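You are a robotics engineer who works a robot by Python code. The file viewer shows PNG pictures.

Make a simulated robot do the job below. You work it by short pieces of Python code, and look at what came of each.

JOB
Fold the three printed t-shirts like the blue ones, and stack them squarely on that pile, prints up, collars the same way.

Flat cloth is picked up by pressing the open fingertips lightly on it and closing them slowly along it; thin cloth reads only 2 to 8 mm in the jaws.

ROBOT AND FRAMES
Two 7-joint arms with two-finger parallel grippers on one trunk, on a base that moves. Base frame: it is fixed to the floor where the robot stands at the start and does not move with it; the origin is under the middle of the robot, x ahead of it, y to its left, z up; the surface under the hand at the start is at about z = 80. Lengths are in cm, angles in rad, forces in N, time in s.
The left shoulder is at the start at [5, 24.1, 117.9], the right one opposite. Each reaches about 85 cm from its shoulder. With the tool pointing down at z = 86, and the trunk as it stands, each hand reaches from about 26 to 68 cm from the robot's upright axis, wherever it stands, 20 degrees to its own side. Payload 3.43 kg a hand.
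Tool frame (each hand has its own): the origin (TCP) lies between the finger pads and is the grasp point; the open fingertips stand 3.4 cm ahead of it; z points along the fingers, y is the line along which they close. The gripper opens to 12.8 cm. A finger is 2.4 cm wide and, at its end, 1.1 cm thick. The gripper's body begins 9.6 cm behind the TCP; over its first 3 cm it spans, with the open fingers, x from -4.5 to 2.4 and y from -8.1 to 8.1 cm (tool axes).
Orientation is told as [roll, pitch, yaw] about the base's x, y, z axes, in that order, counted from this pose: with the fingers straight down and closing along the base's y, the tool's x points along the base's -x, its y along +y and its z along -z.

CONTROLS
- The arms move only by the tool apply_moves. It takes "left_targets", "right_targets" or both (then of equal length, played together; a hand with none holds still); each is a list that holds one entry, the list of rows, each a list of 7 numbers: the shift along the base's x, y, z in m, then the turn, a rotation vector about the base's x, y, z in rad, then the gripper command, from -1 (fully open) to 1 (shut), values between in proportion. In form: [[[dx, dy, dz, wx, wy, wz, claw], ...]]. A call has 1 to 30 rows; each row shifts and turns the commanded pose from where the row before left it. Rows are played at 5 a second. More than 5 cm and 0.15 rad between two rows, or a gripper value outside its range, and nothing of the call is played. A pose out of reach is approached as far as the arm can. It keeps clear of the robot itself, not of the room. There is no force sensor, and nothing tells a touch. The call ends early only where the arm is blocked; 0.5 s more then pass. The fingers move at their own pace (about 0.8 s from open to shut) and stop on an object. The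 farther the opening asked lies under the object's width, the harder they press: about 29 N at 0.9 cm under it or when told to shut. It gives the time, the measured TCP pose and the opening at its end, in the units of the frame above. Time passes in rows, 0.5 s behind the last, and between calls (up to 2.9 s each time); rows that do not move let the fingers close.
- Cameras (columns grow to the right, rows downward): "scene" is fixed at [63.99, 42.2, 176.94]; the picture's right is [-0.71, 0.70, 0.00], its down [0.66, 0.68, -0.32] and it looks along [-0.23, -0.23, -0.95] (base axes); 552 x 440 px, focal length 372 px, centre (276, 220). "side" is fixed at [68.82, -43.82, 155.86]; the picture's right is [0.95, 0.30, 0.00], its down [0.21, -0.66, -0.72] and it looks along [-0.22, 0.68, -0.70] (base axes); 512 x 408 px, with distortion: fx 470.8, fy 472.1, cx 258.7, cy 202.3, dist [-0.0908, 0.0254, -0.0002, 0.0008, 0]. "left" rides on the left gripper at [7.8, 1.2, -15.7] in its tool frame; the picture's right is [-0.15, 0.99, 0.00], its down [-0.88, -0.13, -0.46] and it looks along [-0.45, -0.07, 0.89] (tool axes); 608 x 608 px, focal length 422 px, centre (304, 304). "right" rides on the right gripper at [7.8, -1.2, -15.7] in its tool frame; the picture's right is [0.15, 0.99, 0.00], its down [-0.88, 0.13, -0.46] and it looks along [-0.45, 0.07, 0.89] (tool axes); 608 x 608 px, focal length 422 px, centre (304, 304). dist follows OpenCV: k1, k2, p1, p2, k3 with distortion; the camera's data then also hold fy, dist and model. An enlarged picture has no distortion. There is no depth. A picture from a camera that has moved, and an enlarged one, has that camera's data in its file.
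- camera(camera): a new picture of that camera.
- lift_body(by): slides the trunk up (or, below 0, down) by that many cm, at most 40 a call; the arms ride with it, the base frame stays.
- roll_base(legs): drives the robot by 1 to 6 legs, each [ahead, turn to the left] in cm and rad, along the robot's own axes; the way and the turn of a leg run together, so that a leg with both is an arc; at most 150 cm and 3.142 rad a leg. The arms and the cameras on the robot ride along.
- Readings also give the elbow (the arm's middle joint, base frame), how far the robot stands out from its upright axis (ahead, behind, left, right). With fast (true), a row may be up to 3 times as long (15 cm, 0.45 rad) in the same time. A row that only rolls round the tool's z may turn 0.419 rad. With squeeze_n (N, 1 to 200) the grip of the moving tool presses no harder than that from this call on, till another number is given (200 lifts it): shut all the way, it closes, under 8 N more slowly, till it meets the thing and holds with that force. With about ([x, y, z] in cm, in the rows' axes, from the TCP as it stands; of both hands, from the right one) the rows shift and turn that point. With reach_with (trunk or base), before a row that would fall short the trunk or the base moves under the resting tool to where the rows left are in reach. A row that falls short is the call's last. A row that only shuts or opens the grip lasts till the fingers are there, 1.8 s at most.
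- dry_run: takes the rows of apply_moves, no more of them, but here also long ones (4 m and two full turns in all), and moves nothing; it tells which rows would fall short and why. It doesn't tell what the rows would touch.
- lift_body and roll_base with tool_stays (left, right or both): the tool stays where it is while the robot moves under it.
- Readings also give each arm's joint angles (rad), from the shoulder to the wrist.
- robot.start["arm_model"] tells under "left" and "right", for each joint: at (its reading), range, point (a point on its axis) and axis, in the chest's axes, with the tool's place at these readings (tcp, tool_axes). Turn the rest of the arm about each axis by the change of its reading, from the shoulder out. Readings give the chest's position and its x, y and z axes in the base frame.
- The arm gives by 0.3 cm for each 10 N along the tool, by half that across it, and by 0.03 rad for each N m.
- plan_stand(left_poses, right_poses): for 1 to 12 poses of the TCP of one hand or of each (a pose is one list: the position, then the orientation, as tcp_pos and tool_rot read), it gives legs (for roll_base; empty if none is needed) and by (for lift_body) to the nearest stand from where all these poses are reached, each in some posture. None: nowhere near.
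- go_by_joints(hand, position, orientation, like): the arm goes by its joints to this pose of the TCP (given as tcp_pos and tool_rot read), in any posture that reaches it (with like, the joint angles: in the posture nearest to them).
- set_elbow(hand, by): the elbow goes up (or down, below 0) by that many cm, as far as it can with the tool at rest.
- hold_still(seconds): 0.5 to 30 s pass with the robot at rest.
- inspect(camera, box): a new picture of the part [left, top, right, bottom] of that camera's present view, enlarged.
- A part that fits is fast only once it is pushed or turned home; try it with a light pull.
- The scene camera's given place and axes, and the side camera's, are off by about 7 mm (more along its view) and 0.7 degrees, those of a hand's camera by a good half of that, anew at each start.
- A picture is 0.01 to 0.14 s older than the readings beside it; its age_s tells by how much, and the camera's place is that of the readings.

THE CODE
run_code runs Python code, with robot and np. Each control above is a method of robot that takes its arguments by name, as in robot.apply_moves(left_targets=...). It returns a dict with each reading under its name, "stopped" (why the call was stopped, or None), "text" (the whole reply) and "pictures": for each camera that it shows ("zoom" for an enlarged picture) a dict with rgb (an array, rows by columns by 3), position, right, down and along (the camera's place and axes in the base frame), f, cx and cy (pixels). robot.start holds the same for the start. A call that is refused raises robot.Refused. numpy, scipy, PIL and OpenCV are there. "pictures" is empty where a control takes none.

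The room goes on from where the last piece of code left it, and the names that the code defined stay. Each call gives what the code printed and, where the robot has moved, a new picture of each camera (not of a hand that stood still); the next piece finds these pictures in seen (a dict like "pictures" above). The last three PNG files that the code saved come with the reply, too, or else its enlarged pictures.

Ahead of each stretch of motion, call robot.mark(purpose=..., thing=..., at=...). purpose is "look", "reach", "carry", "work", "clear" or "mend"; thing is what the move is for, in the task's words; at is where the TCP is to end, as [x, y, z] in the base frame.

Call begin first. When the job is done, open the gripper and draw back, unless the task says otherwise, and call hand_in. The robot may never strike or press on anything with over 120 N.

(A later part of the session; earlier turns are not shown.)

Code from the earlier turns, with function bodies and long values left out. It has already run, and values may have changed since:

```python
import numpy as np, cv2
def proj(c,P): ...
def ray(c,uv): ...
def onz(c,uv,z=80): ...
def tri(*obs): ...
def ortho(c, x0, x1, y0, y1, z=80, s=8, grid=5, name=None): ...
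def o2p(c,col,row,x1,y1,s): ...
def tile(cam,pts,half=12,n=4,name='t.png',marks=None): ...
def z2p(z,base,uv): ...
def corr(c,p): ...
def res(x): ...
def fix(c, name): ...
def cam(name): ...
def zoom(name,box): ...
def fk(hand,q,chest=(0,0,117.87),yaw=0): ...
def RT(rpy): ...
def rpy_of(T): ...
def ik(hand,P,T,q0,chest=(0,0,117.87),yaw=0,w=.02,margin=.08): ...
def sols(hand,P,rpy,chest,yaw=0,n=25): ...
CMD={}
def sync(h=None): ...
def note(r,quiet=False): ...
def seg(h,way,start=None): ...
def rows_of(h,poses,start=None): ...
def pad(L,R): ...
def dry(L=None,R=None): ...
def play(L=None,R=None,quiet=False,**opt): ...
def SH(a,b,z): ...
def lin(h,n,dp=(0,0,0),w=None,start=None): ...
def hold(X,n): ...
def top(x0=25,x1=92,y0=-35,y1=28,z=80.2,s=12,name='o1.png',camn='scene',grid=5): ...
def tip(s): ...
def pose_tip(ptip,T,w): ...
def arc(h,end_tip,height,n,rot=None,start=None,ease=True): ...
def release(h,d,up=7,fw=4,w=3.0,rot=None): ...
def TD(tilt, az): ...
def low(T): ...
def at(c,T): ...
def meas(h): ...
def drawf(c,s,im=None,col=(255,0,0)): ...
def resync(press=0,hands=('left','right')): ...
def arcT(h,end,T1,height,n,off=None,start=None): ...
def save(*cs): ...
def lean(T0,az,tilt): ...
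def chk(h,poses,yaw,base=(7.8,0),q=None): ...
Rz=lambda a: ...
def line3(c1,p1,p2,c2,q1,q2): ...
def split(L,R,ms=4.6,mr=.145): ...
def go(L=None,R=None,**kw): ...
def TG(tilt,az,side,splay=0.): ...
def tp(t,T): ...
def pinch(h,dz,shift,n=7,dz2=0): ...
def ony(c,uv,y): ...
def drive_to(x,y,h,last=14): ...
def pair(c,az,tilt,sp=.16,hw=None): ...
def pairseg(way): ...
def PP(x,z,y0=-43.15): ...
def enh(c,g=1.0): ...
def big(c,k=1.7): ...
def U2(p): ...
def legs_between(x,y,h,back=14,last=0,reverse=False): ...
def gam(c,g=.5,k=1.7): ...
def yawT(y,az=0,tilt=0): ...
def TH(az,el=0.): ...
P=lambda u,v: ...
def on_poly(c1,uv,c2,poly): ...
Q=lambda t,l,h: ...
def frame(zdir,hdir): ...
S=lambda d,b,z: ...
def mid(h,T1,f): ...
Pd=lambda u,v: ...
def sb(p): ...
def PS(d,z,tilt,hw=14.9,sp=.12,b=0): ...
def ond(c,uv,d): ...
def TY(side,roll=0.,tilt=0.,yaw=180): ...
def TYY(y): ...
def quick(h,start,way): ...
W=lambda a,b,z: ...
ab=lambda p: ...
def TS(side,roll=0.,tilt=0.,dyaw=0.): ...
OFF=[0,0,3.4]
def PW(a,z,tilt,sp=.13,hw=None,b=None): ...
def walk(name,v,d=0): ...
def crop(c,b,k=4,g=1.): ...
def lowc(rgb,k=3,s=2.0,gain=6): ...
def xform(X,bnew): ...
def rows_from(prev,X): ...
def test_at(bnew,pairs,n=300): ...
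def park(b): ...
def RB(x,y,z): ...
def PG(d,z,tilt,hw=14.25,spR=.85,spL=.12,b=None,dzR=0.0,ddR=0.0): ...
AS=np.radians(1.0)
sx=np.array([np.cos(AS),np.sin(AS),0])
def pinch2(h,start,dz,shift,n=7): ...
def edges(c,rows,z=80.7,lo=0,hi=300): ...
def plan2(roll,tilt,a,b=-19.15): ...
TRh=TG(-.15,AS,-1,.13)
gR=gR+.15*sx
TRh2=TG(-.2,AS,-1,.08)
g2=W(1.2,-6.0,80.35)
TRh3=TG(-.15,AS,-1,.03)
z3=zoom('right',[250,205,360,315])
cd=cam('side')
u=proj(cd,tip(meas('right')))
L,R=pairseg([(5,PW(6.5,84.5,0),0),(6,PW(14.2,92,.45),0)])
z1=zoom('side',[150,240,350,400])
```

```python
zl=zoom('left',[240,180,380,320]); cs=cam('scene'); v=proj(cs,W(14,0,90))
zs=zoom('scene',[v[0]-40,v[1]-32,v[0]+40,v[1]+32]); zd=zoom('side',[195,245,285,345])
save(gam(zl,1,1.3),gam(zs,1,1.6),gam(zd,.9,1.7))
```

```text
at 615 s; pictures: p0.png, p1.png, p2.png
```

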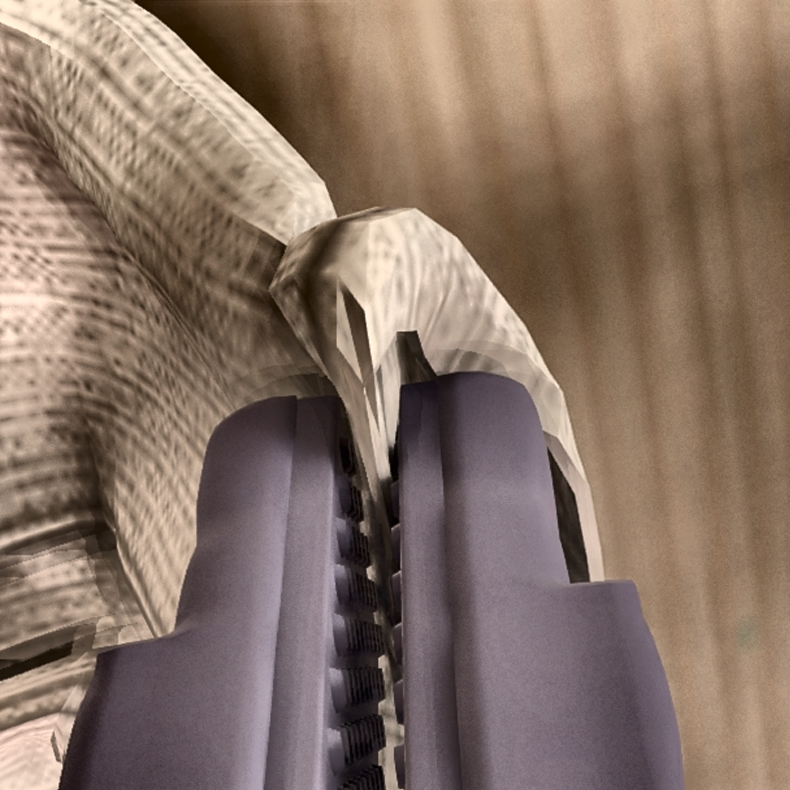

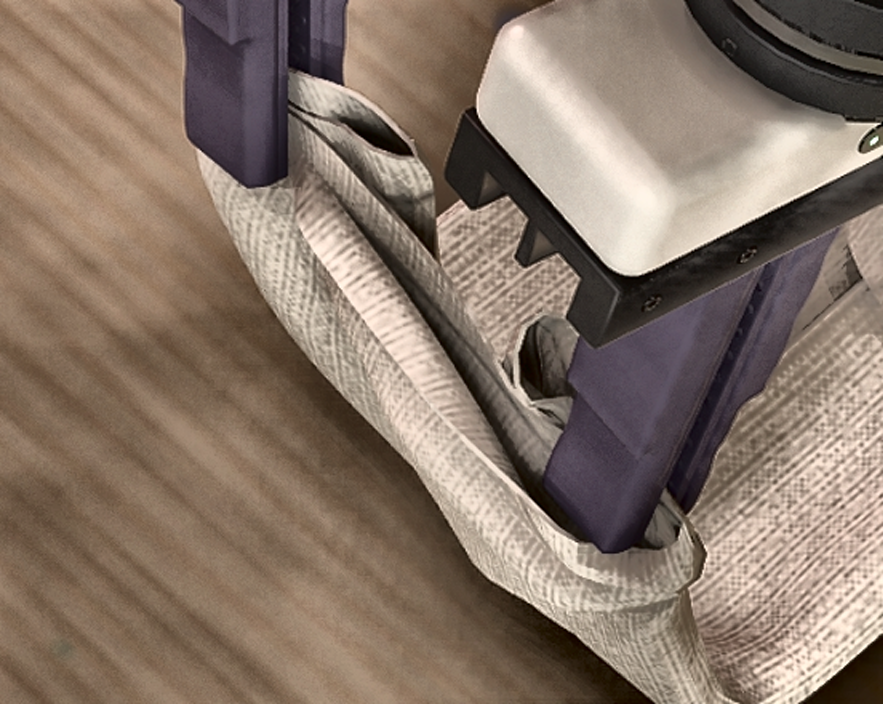

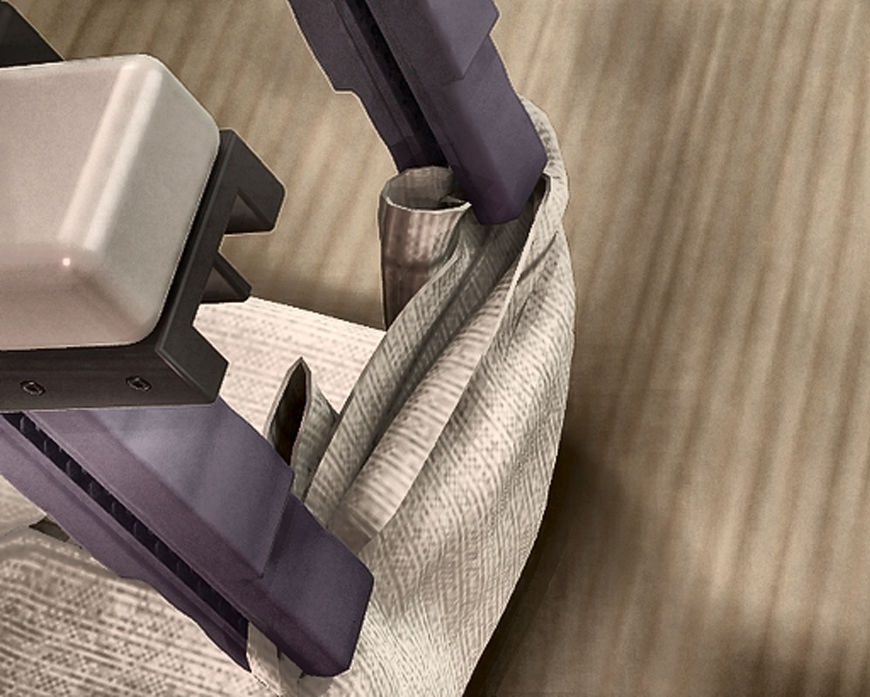

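```python
r=robot.roll_base(legs=[[-12,0]],tool_stays='both'); note(r)
r=robot.roll_base(legs=[[-19.5,0]]); note(r)
resync(); CMD['left']['w']=0; CMD['right']['w']=0
print(ab(tip(CMD['left'])),ab(tip(CMD['right'])))
top(5,70,-40,30,80.6,12,'o1.png'); z1=zoom('side',[40,220,260,400]); save(gam(z1,.8,1.5))
```

```text
t 618.0 stop None base [-3.93, -5.04, 0.025] chest [-4.46, -5.26, 117.71]
  left [50.86, 3.01, 94.74] [0.453, -0.123, -1.61] open 0.34 | cmd [51.02  3.02 95.04] q [ 1.96  0.39 -2.13  1.71  1.44 -0.86 -0.21]
  right [51.01, -10.12, 95.01] [-0.451, -0.114, 1.65] open 0.44 | cmd [ 51.25 -10.06  95.04] q [ 0.93  0.26 -0.78  1.72  0.62 -1.78 -0.7 ]
t 619.9 stop None base [-23.92, -5.84, 0.032] chest [-24.0, -5.72, 117.8]
  left [31.37, 2.61, 94.74] [0.453, -0.125, -1.608] open 0.34 | cmd [51.02  3.02 95.04] q [ 1.96  0.39 -2.13  1.72  1.44 -0.86 -0.21]
  right [31.49, -10.54, 94.81] [-0.451, -0.114, 1.651] open 0.44 | cmd [ 51.25 -10.06  95.04] q [ 0.93  0.26 -0.78  1.72  0.62 -1.78 -0.7 ]
[33.9  6.1 91.7] [34.  -6.2 91.8]
at 620 s; pictures: scene, right, left, side, o1.png, p0.png
```

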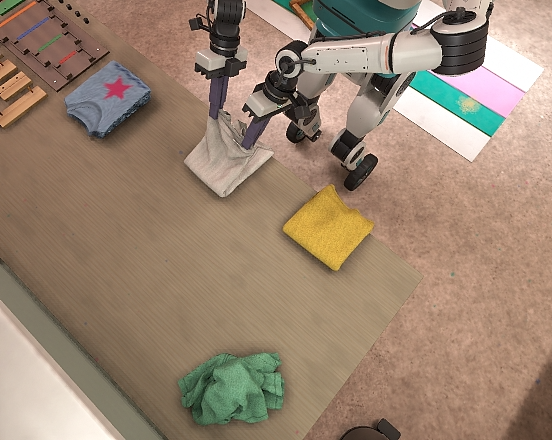

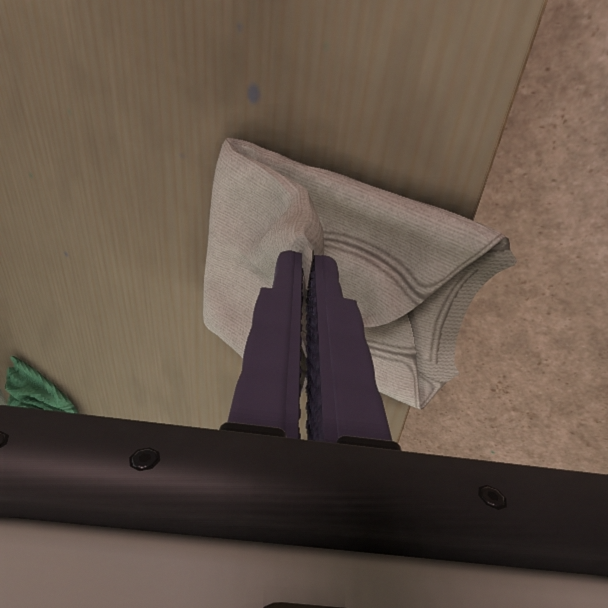

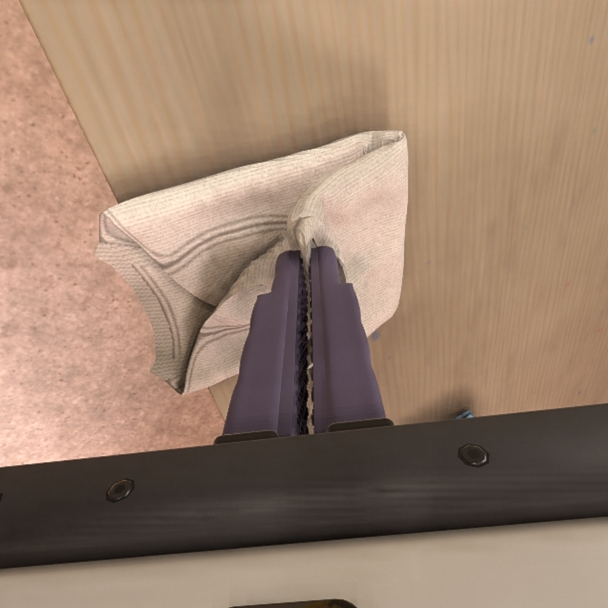

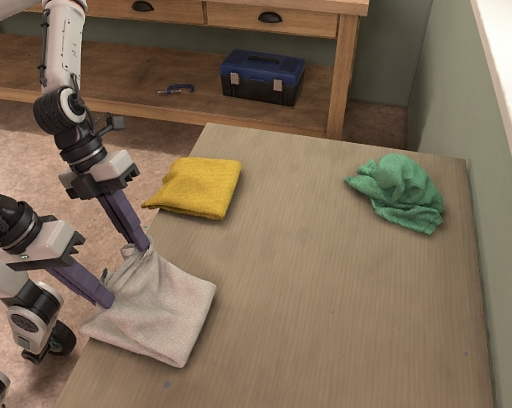

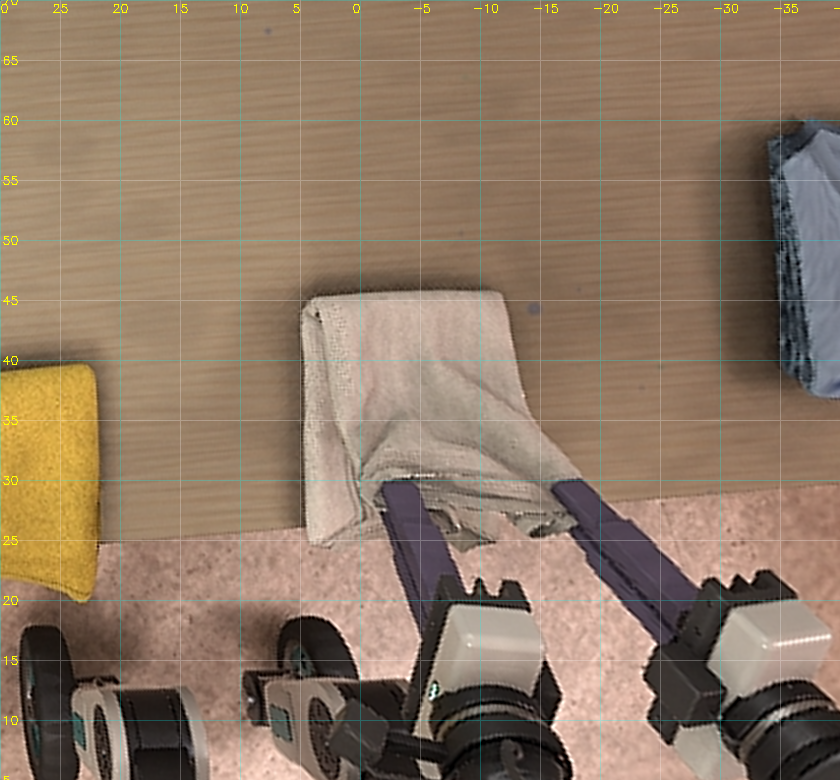

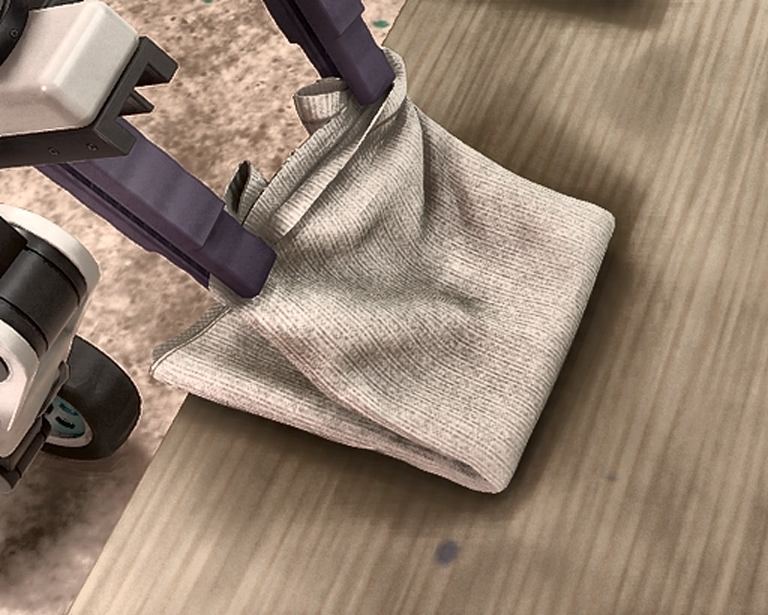

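```python
e=PW(41.3,83.0,1.4,.22)
L=arcT('left',e[0][0]+3.4*e[0][1][:,2],e[0][1],1.5,14,OFF); R=arcT('right',e[1][0]+3.4*e[1][1][:,2],e[1][1],1.5,14,OFF)
if dry(*split(L,R)):
    r=go(L,R)
    top(5,70,-40,30,81.5,12,'o1.png'); z1=zoom('side',[40,220,260,400]); save(gam(z1,.8,1.5))
```

```text
left n 14 max step 1.37 0.068
right n 14 max step 1.37 0.068
every row is in reach
left n 14 max step 1.37 0.068
right n 14 max step 1.37 0.068
every row is in reach
t 623.7 stop None base [-24.21, -5.6, 0.032] chest [-24.03, -5.67, 117.88]
  left [22.0, 2.82, 83.4] [1.401, -0.042, -1.767] open 0.33 | cmd [22.12  2.81 83.56] q [ 1.1   0.48 -2.22  1.95 -0.65 -1.53  0.58]
  right [22.4, -10.74, 83.66] [-1.403, -0.038, 1.807] open 0.44 | cmd [ 22.36 -10.87  83.56] q [ 0.24  0.56 -1.21  1.94 -1.   -0.99  0.01]
at 625 s; pictures: scene, right, left, side, o1.png, p0.png
```

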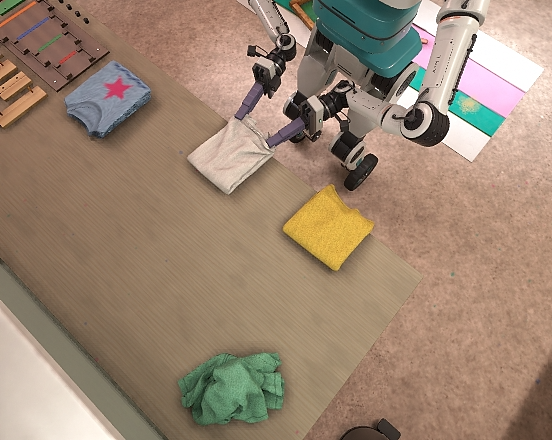

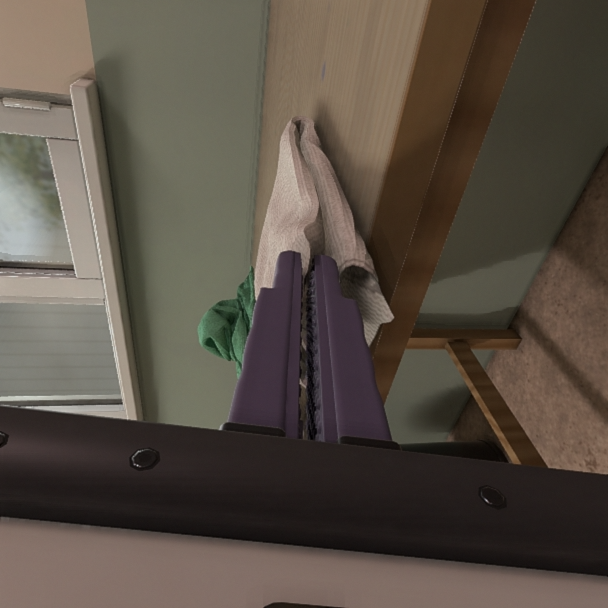

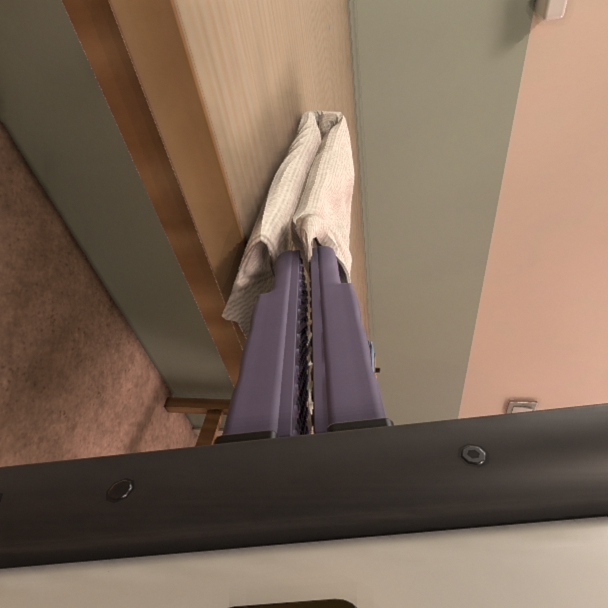

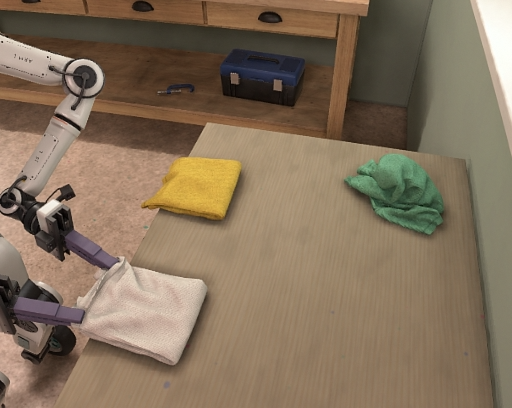

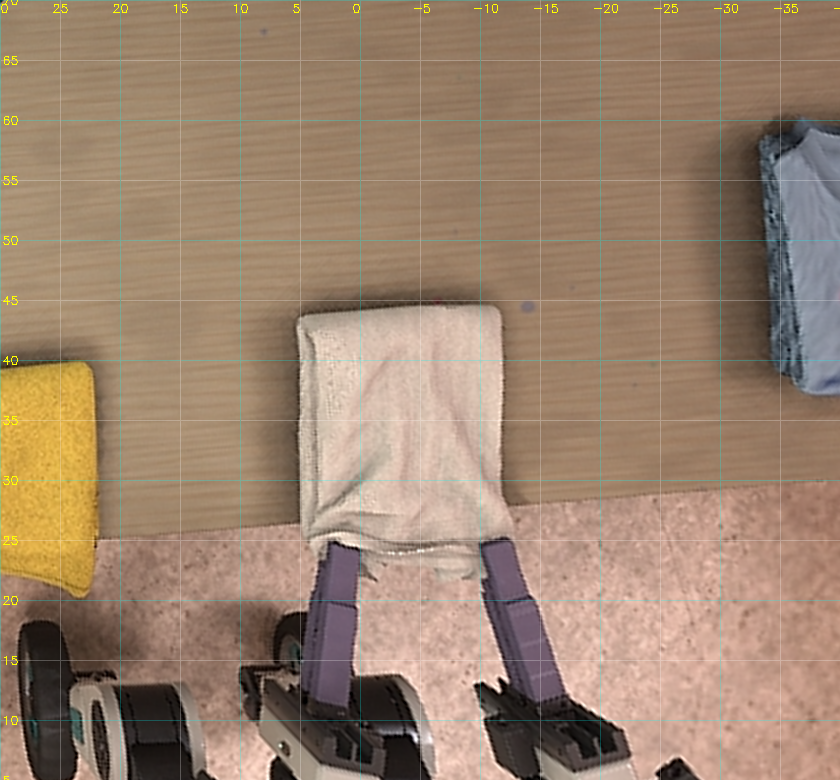

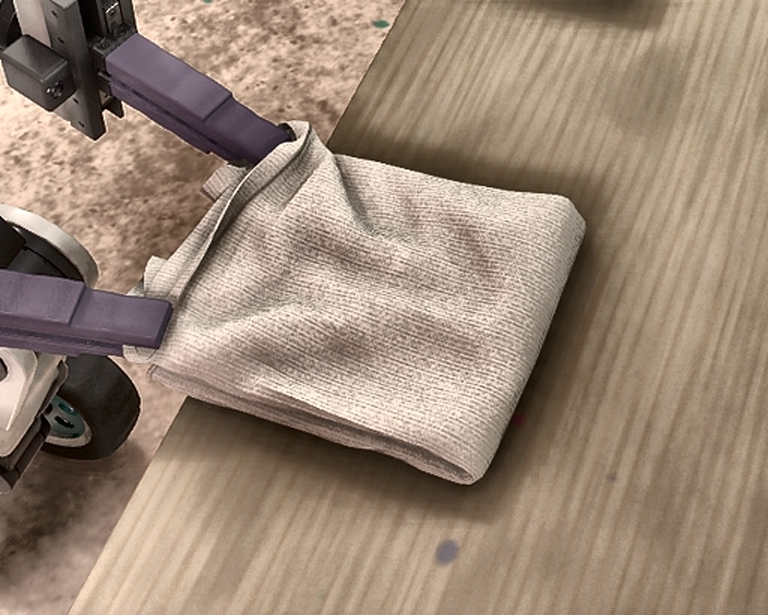

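```python
robot.mark(purpose='clear',thing='grey t-shirt, hem',at=[float(v) for v in W(50,0,81)])
L,R=pairseg([(3,PW(41.3,82.6,1.42,.22),1.9),(2,PW(41.6,82.5,1.42,.22),1.9),(5,PW(47.5,82.3,1.48,.22),2.2),(5,PW(47.8,80.2,1.55,.22,hw=5.8),8.5)])
if dry(*split(L,R)):
    r=go(L,R)
    top(5,70,-40,30,81.5,12,'o1.png'); z1=zoom('side',[40,220,260,400]); save(gam(z1,.8,1.5))
```

```text
left n 15 max step 1.67 0.014
right n 15 max step 1.67 0.014
every row is in reach
left n 15 max step 1.67 0.014
right n 15 max step 1.67 0.014
every row is in reach
t 628.5 stop None base [-24.21, -5.6, 0.032] chest [-24.03, -5.67, 117.84]
  left [15.44, 2.22, 80.19] [1.552, -0.004, -1.772] open 8.52 | cmd [15.58  2.4  80.27] q [ 0.75  0.48 -2.13  1.81 -1.05 -1.62  0.5 ]
  right [15.81, -10.64, 80.46] [-1.552, -0.006, 1.809] open 8.42 | cmd [ 15.8  -10.68  80.27] q [ 0.1   0.53 -1.31  1.8  -1.45 -1.09  0.28]
at 628 s; pictures: scene, right, left, side, o1.png, p0.png
```

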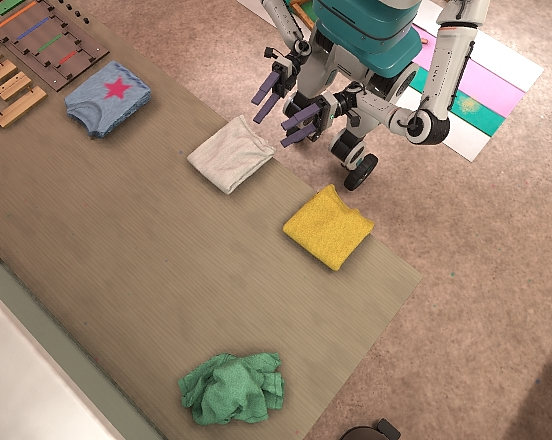

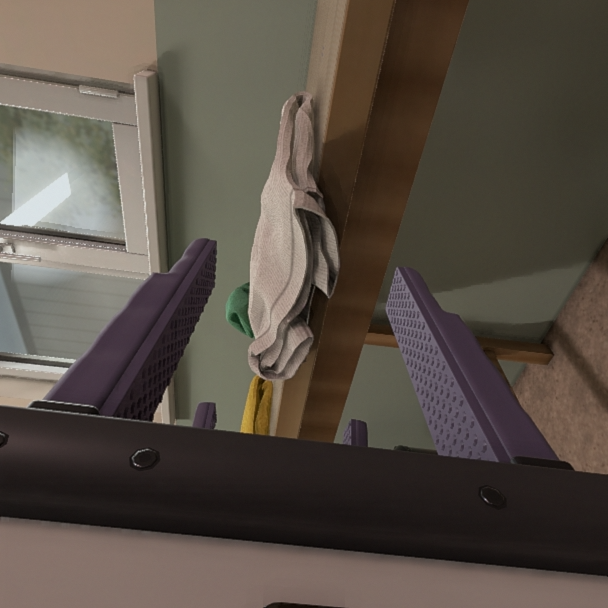

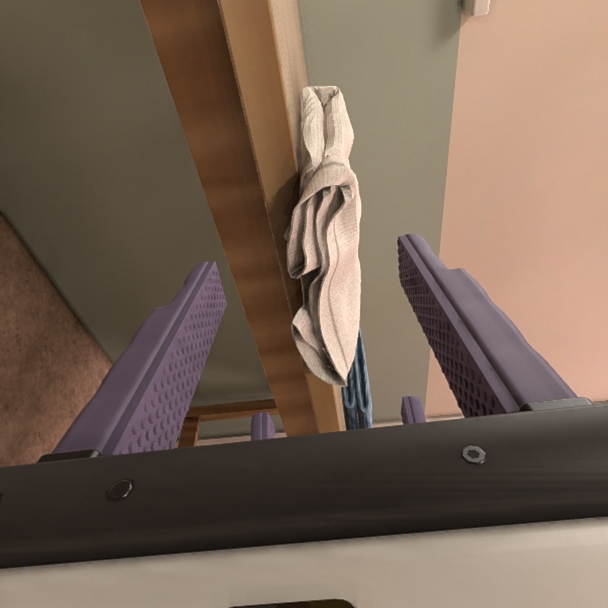

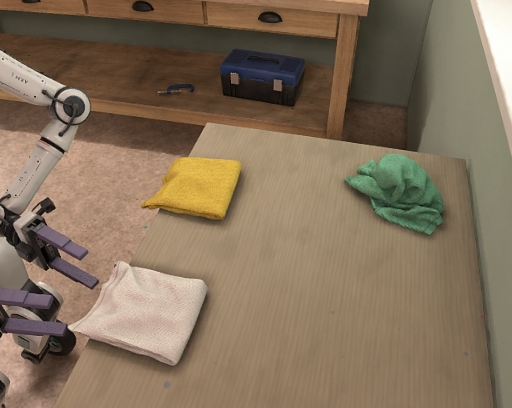

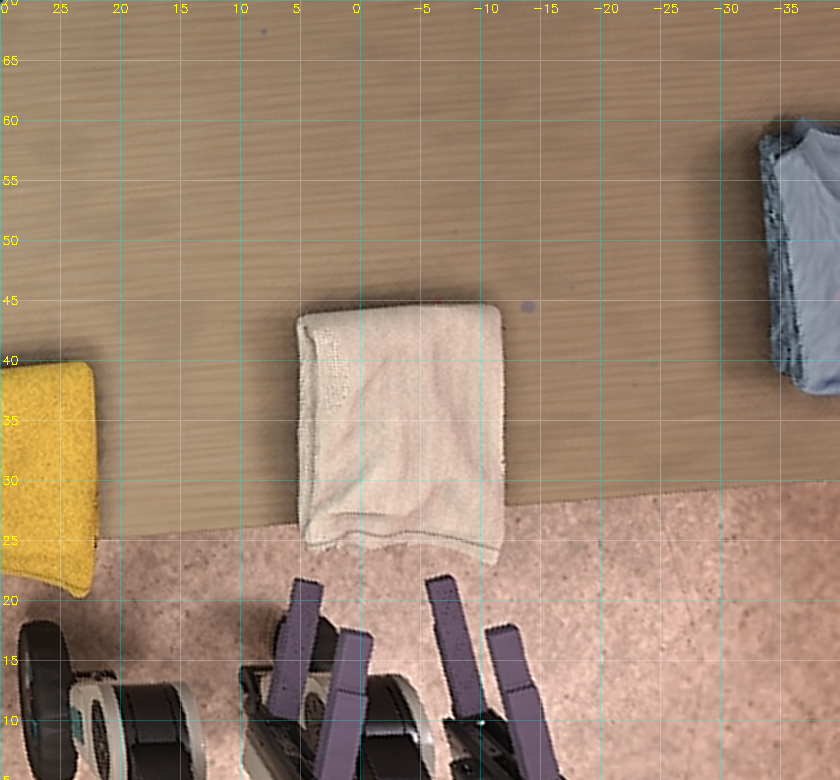

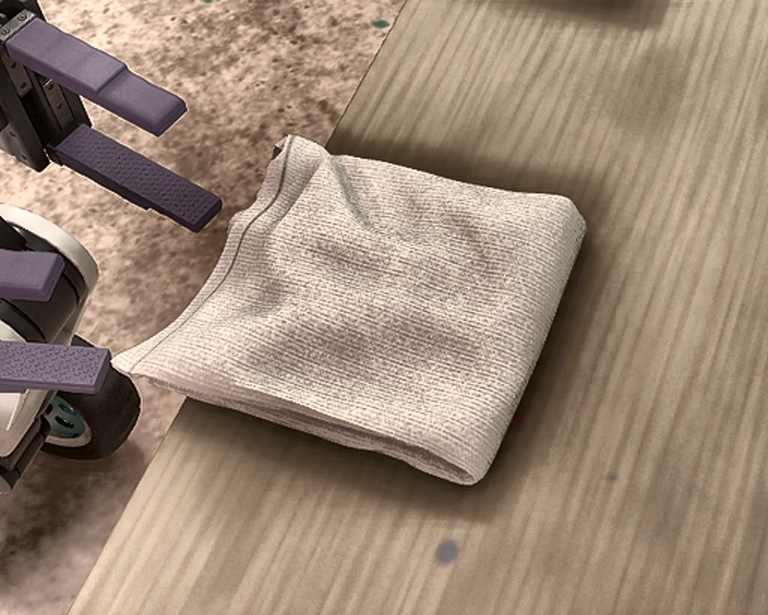

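```python
zl=zoom('left',[230,150,430,400]); zr=zoom('right',[190,150,390,400]); zs=zoom('scene',[215,105,290,170]); zd=zoom('side',[55,245,155,350])
save(gam(zl,1,1.4),gam(zr,.7,1.4),gam(zs,1,1.6))
```

```text
at 628 s; pictures: p0.png, p1.png, p2.png
```

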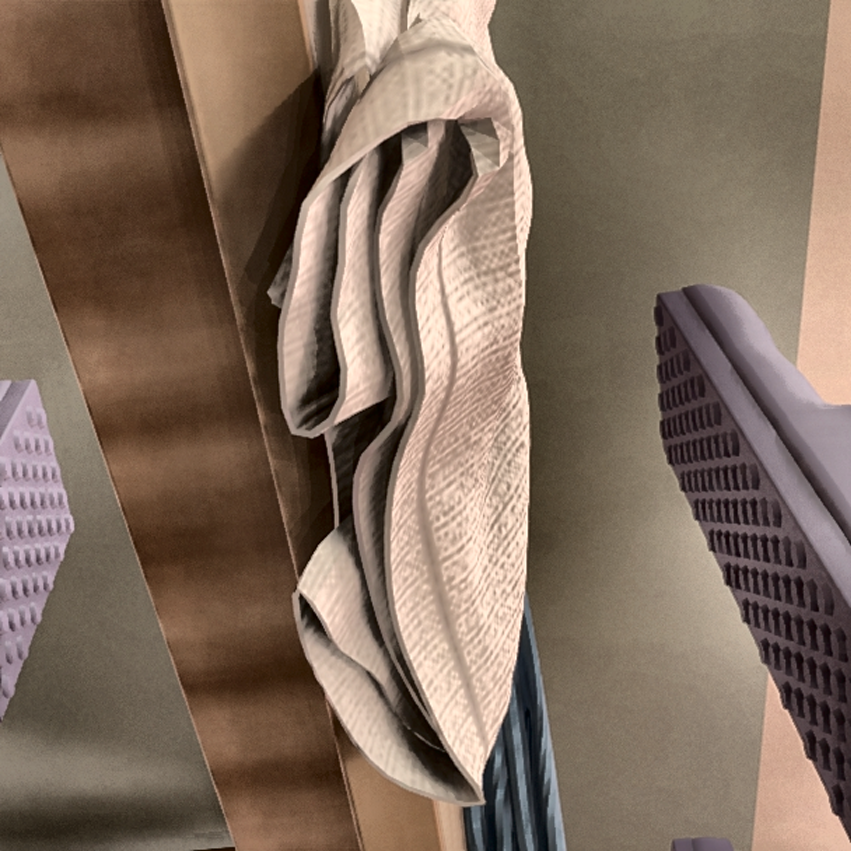

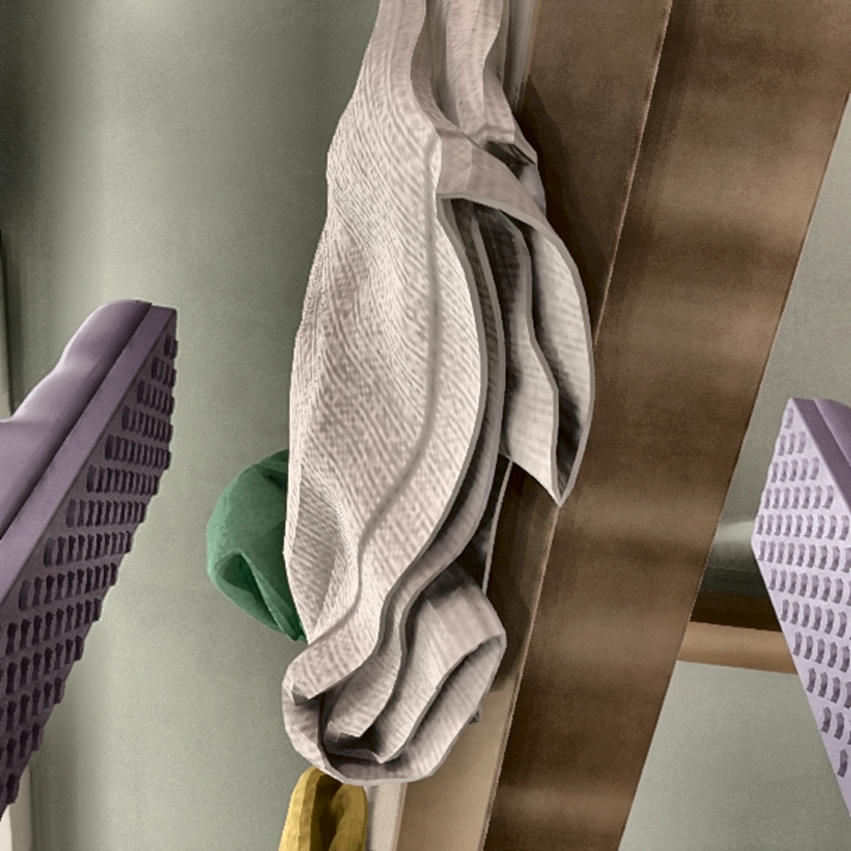

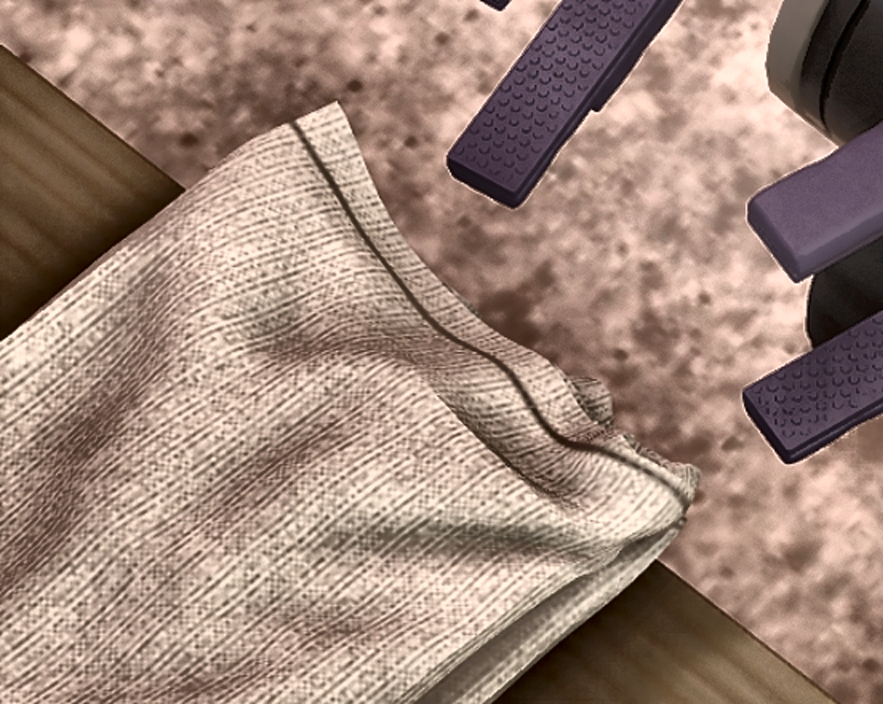

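```python
q=lambda u,v:(u/1.4,v/1.4)
for nm,a_,b_ in [('R hem corner',(483,803),(438,197)),('L hem top',(500,170),(297,700)),('L hem wrap',(430,122),(375,785)),('R flap seam',(297,593),(560,503)),('L flap seam',(310,435),(503,637)),('L collar',(270,300),(478,722))]:
    p,e=tri((zl,q(*a_)),(zr,q(*b_))); print(nm,ab(p),sb(p),e)
poly=[q(*u) for u in [(438,197),(470,280),(486,380),(478,470),(440,545),(395,590),(375,650),(330,690),(297,700)]]
for uv in [(470,180),(440,225),(415,280),(415,380),(395,470),(388,580),(410,680),(450,760)]:
    print(ab(on_poly(zl,q(*uv),zr,poly)[1]))
```

```text
R hem corner [44.  -7.3 81.3] [ -3.9 -13.1  81.3] [0.17, 0.17]
L hem top [41.9  6.5 82.8] [-1.1  0.5 82.8] [0.24, 0.24]
L hem wrap [42.9  7.9 81.3] [-2.   2.  81.3] [0.68, 0.68]
R flap seam [43.4 -1.2 78.2] [-2.9 -7.  78.2] [0.16, 0.16]
L flap seam [43.3  2.5 78.9] [-2.6 -3.4 78.9] [0.34, 0.34]
L collar [43.1  5.2 78.8] [-2.3 -0.7 78.8] [0.16, 0.16]
[42.   6.4 82.5]
[42.2  5.8 82. ]
[42.4  4.8 81.4]
[43.3  3.5 81.2]
[37.5 -2.9 80.4]
[44.1 -0.4 80.2]
[45.7 -1.5 80.5]
[43.4 -6.5 80.9]
at 628 s; pictures: none, as the robot has not moved
```

```python
def Wd(d,b,z):
    p=W(40,b,z); return p+sx*(d-sb(p)[0])
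def PD(dl,dr,z,tilt,sp=.22,hw=5.6,c=0.1):
    TL=TG(tilt,AS,1,sp); TR=TG(tilt,AS,-1,sp)
    return [(tp(Wd(dl,c+hw,z),TL),TL),(tp(Wd(dr,c-hw,z),TR),TR)]
print(ab(Wd(-.8,5.7,80)),ab(Wd(-.8,-5.5,80)))
robot.mark(purpose='reach',thing='grey t-shirt, collar end',at=[float(v) for v in PD(-.8,-.8,80.6,1.55)[0][0]])
L,R=pairseg([(5,PD(-.75,-.8,80.2,1.55),8.0),(6,PD(-.75,-.8,80.7,1.55),0),(2,PD(-.75,-.8,80.7,1.55),0)])
if dry(*split(L,R)):
    r=go(L,R)
    zl=zoom('left',[200,150,420,370]); zr=zoom('right',[200,150,420,370]); z1=zoom('side',[40,220,260,400]); save(zl,zr,gam(z1,.8,1.5))
```

```text
[41.6  5.7 80. ] [41.  -5.5 80. ]
left n 13 max step 1.81 0.0
right n 13 max step 1.97 0.0
every row is in reach
left n 13 max step 1.81 0.0
right n 13 max step 1.97 0.0
every row is in reach
t 642.1 stop None base [-24.21, -5.6, 0.032] chest [-24.03, -5.68, 117.85]
  left [21.79, 2.28, 80.73] [1.548, -0.006, -1.769] open 0.62 | cmd [21.83  2.36 80.77] q [ 0.84  0.47 -2.07  1.73 -0.96 -1.49  0.55]
  right [22.57, -10.21, 80.99] [-1.553, -0.006, 1.809] open 0.68 | cmd [ 22.6  -10.31  80.77] q [ 0.21  0.48 -1.24  1.71 -1.35 -0.97  0.29]
at 642 s; pictures: scene, right, left, side, p0.png, p1.png, p2.png
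```

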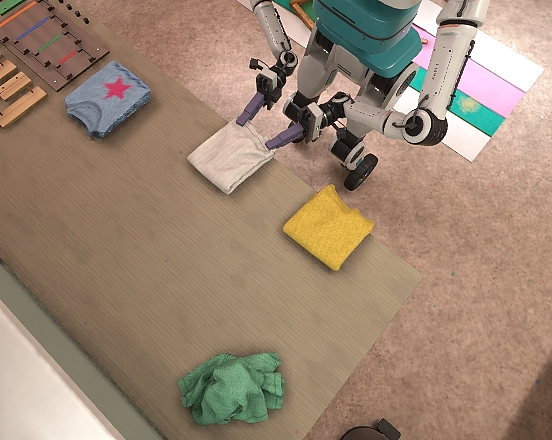

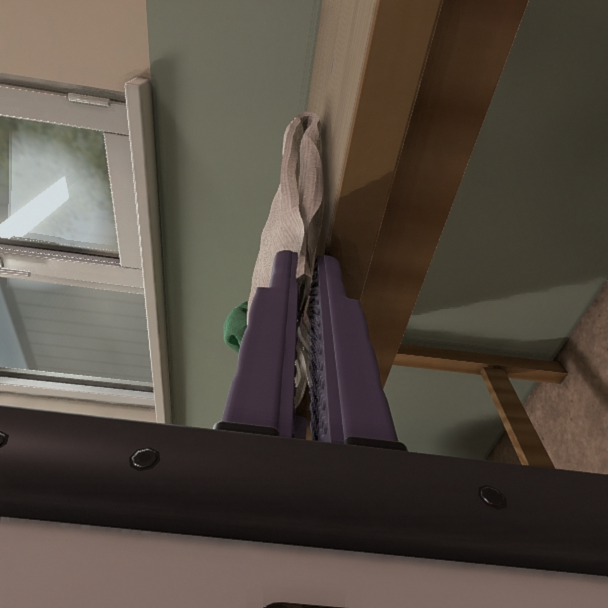

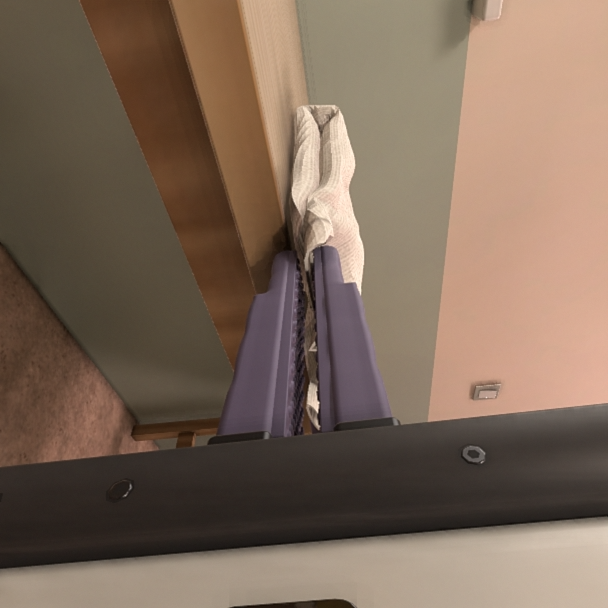

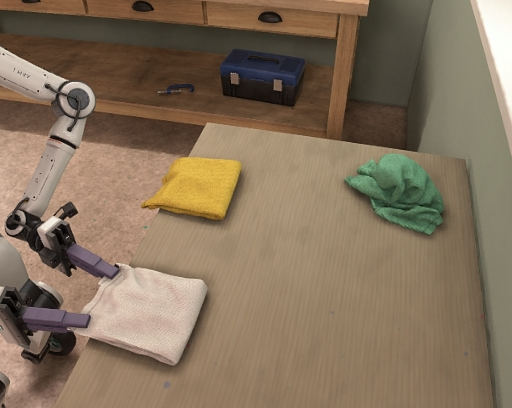

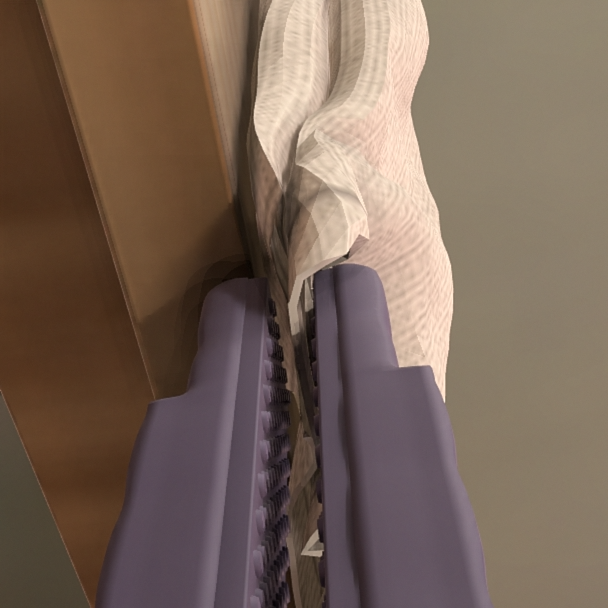

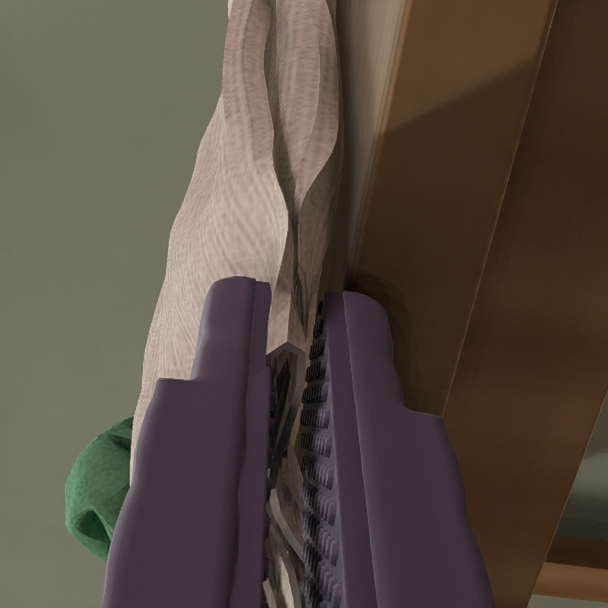

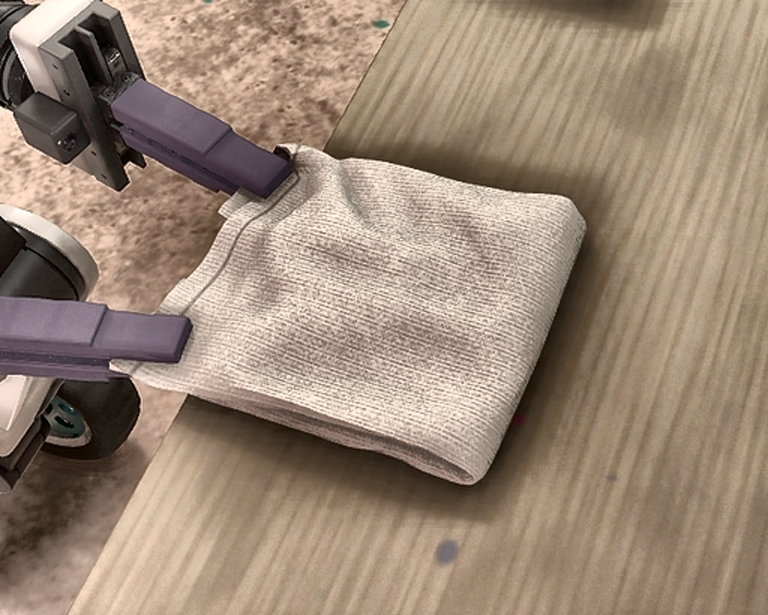

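```python
robot.mark(purpose='work',thing='grey t-shirt, slide out to grip',at=[float(v) for v in PD(-3.1,-3.1,80.7,1.55)[0][0]])
L,R=pairseg([(5,PD(-3.05,-3.1,80.8,1.55),0),(3,PD(-3.05,-3.1,80.6,1.55),4.6),(1,PD(-3.05,-3.1,80.6,1.55),4.6),(4,PD(-.85,-1.45,80.6,1.55,hw=5.75),4.6)])
if dry(*split(L,R)):
    r=go(L,R)
    zl=zoom('left',[200,150,420,370]); zr=zoom('right',[200,150,420,370]); z1=zoom('side',[40,220,260,400]); save(zl,zr,gam(z1,.8,1.5))
```

```text
left n 13 max step 0.9 0.0
right n 13 max step 0.72 0.0
every row is in reach
left n 13 max step 0.9 0.0
right n 13 max step 0.72 0.0
every row is in reach
t 645.9 stop None base [-24.21, -5.6, 0.032] chest [-24.04, -5.67, 117.85]
  left [21.71, 2.44, 80.69] [1.547, -0.005, -1.77] open 4.34 | cmd [21.72  2.51 80.67] q [ 0.84  0.48 -2.06  1.73 -0.96 -1.48  0.55]
  right [21.95, -10.45, 80.86] [-1.553, -0.004, 1.809] open 4.62 | cmd [ 21.95 -10.48  80.67] q [ 0.19  0.49 -1.24  1.72 -1.37 -0.98  0.29]
at 646 s; pictures: scene, right, left, side, p0.png, p1.png, p2.png
```

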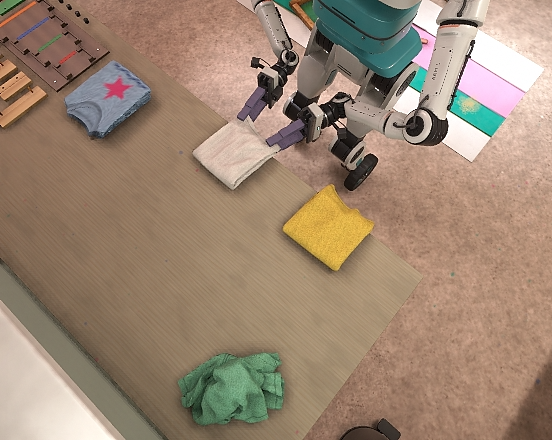

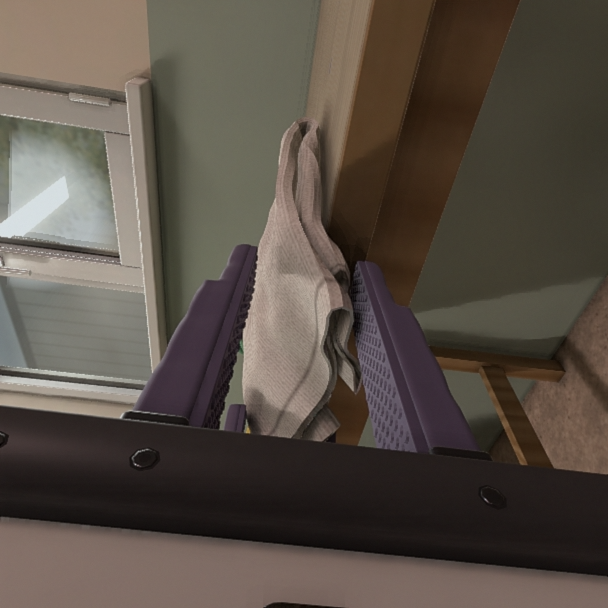

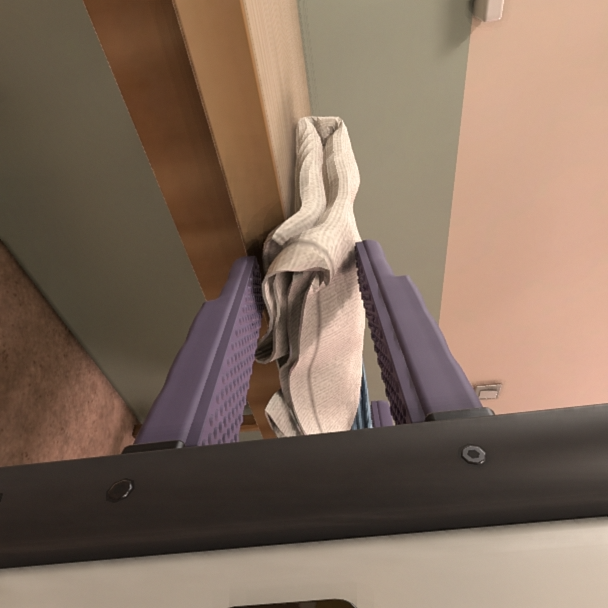

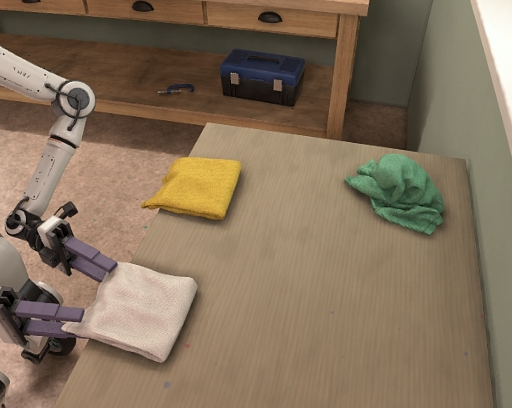

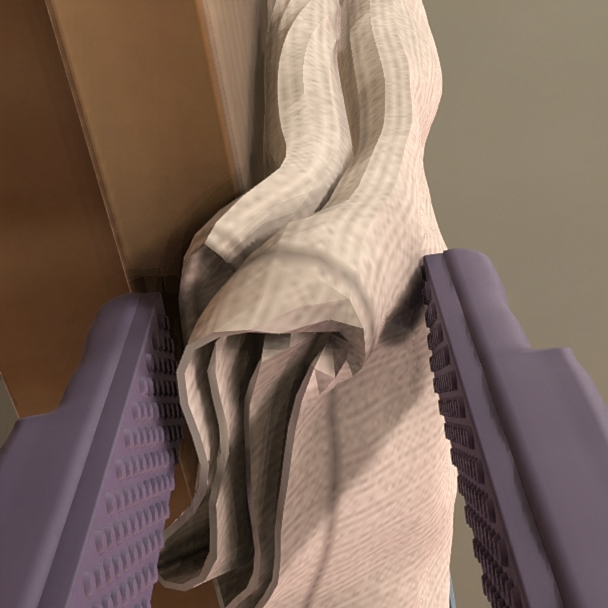

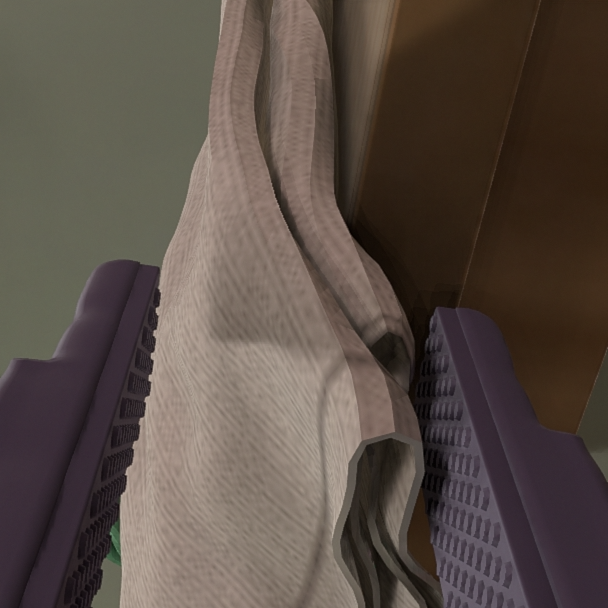

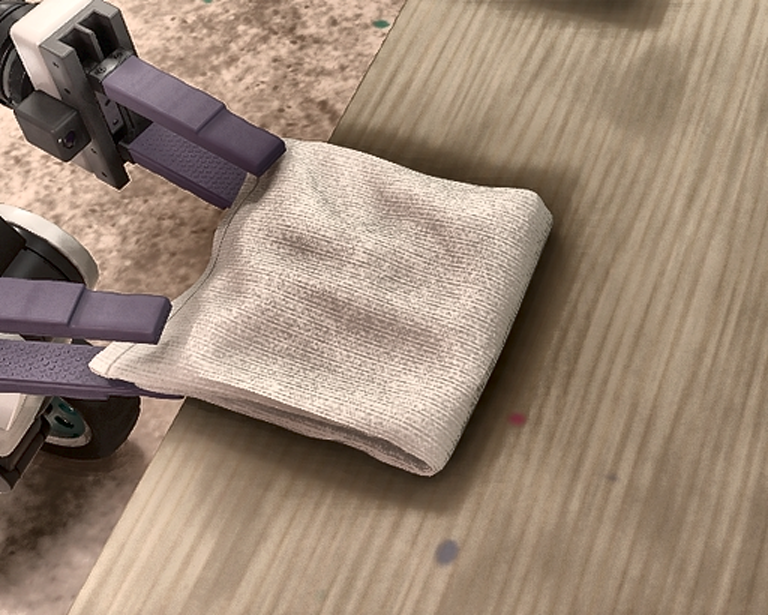

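```python
L,R=pairseg([(4,PD(-.85,-1.45,80.8,1.55,hw=5.75),0),(3,PD(-.85,-1.45,80.8,1.55,hw=5.75),0)])
r=go(L,R)
print(ab(tip(meas('left'))),ab(tip(meas('right'))))
zl=zoom('left',[200,150,420,370]); zr=zoom('right',[200,150,420,370]); save(zl,zr)
top(12,52,-24,16,81.3,20,'o1.png')
```

```text
left n 7 max step 0.08 0.0
right n 7 max step 0.08 0.0
every row is in reach
t 653.8 stop None base [-24.21, -5.6, 0.032] chest [-24.03, -5.68, 117.86]
  left [21.65, 2.43, 80.77] [1.547, -0.005, -1.77] open 0.78 | cmd [21.72  2.51 80.87] q [ 0.84  0.48 -2.07  1.74 -0.96 -1.49  0.55]
  right [21.99, -10.47, 80.89] [-1.552, -0.004, 1.809] open 0.74 | cmd [ 21.95 -10.48  80.87] q [ 0.19  0.5  -1.23  1.73 -1.36 -0.98  0.28]
[41.7  5.8 80.7] [41.6 -5.6 80.8]
at 655 s; pictures: scene, right, left, side, p0.png, p1.png, o1.png
```

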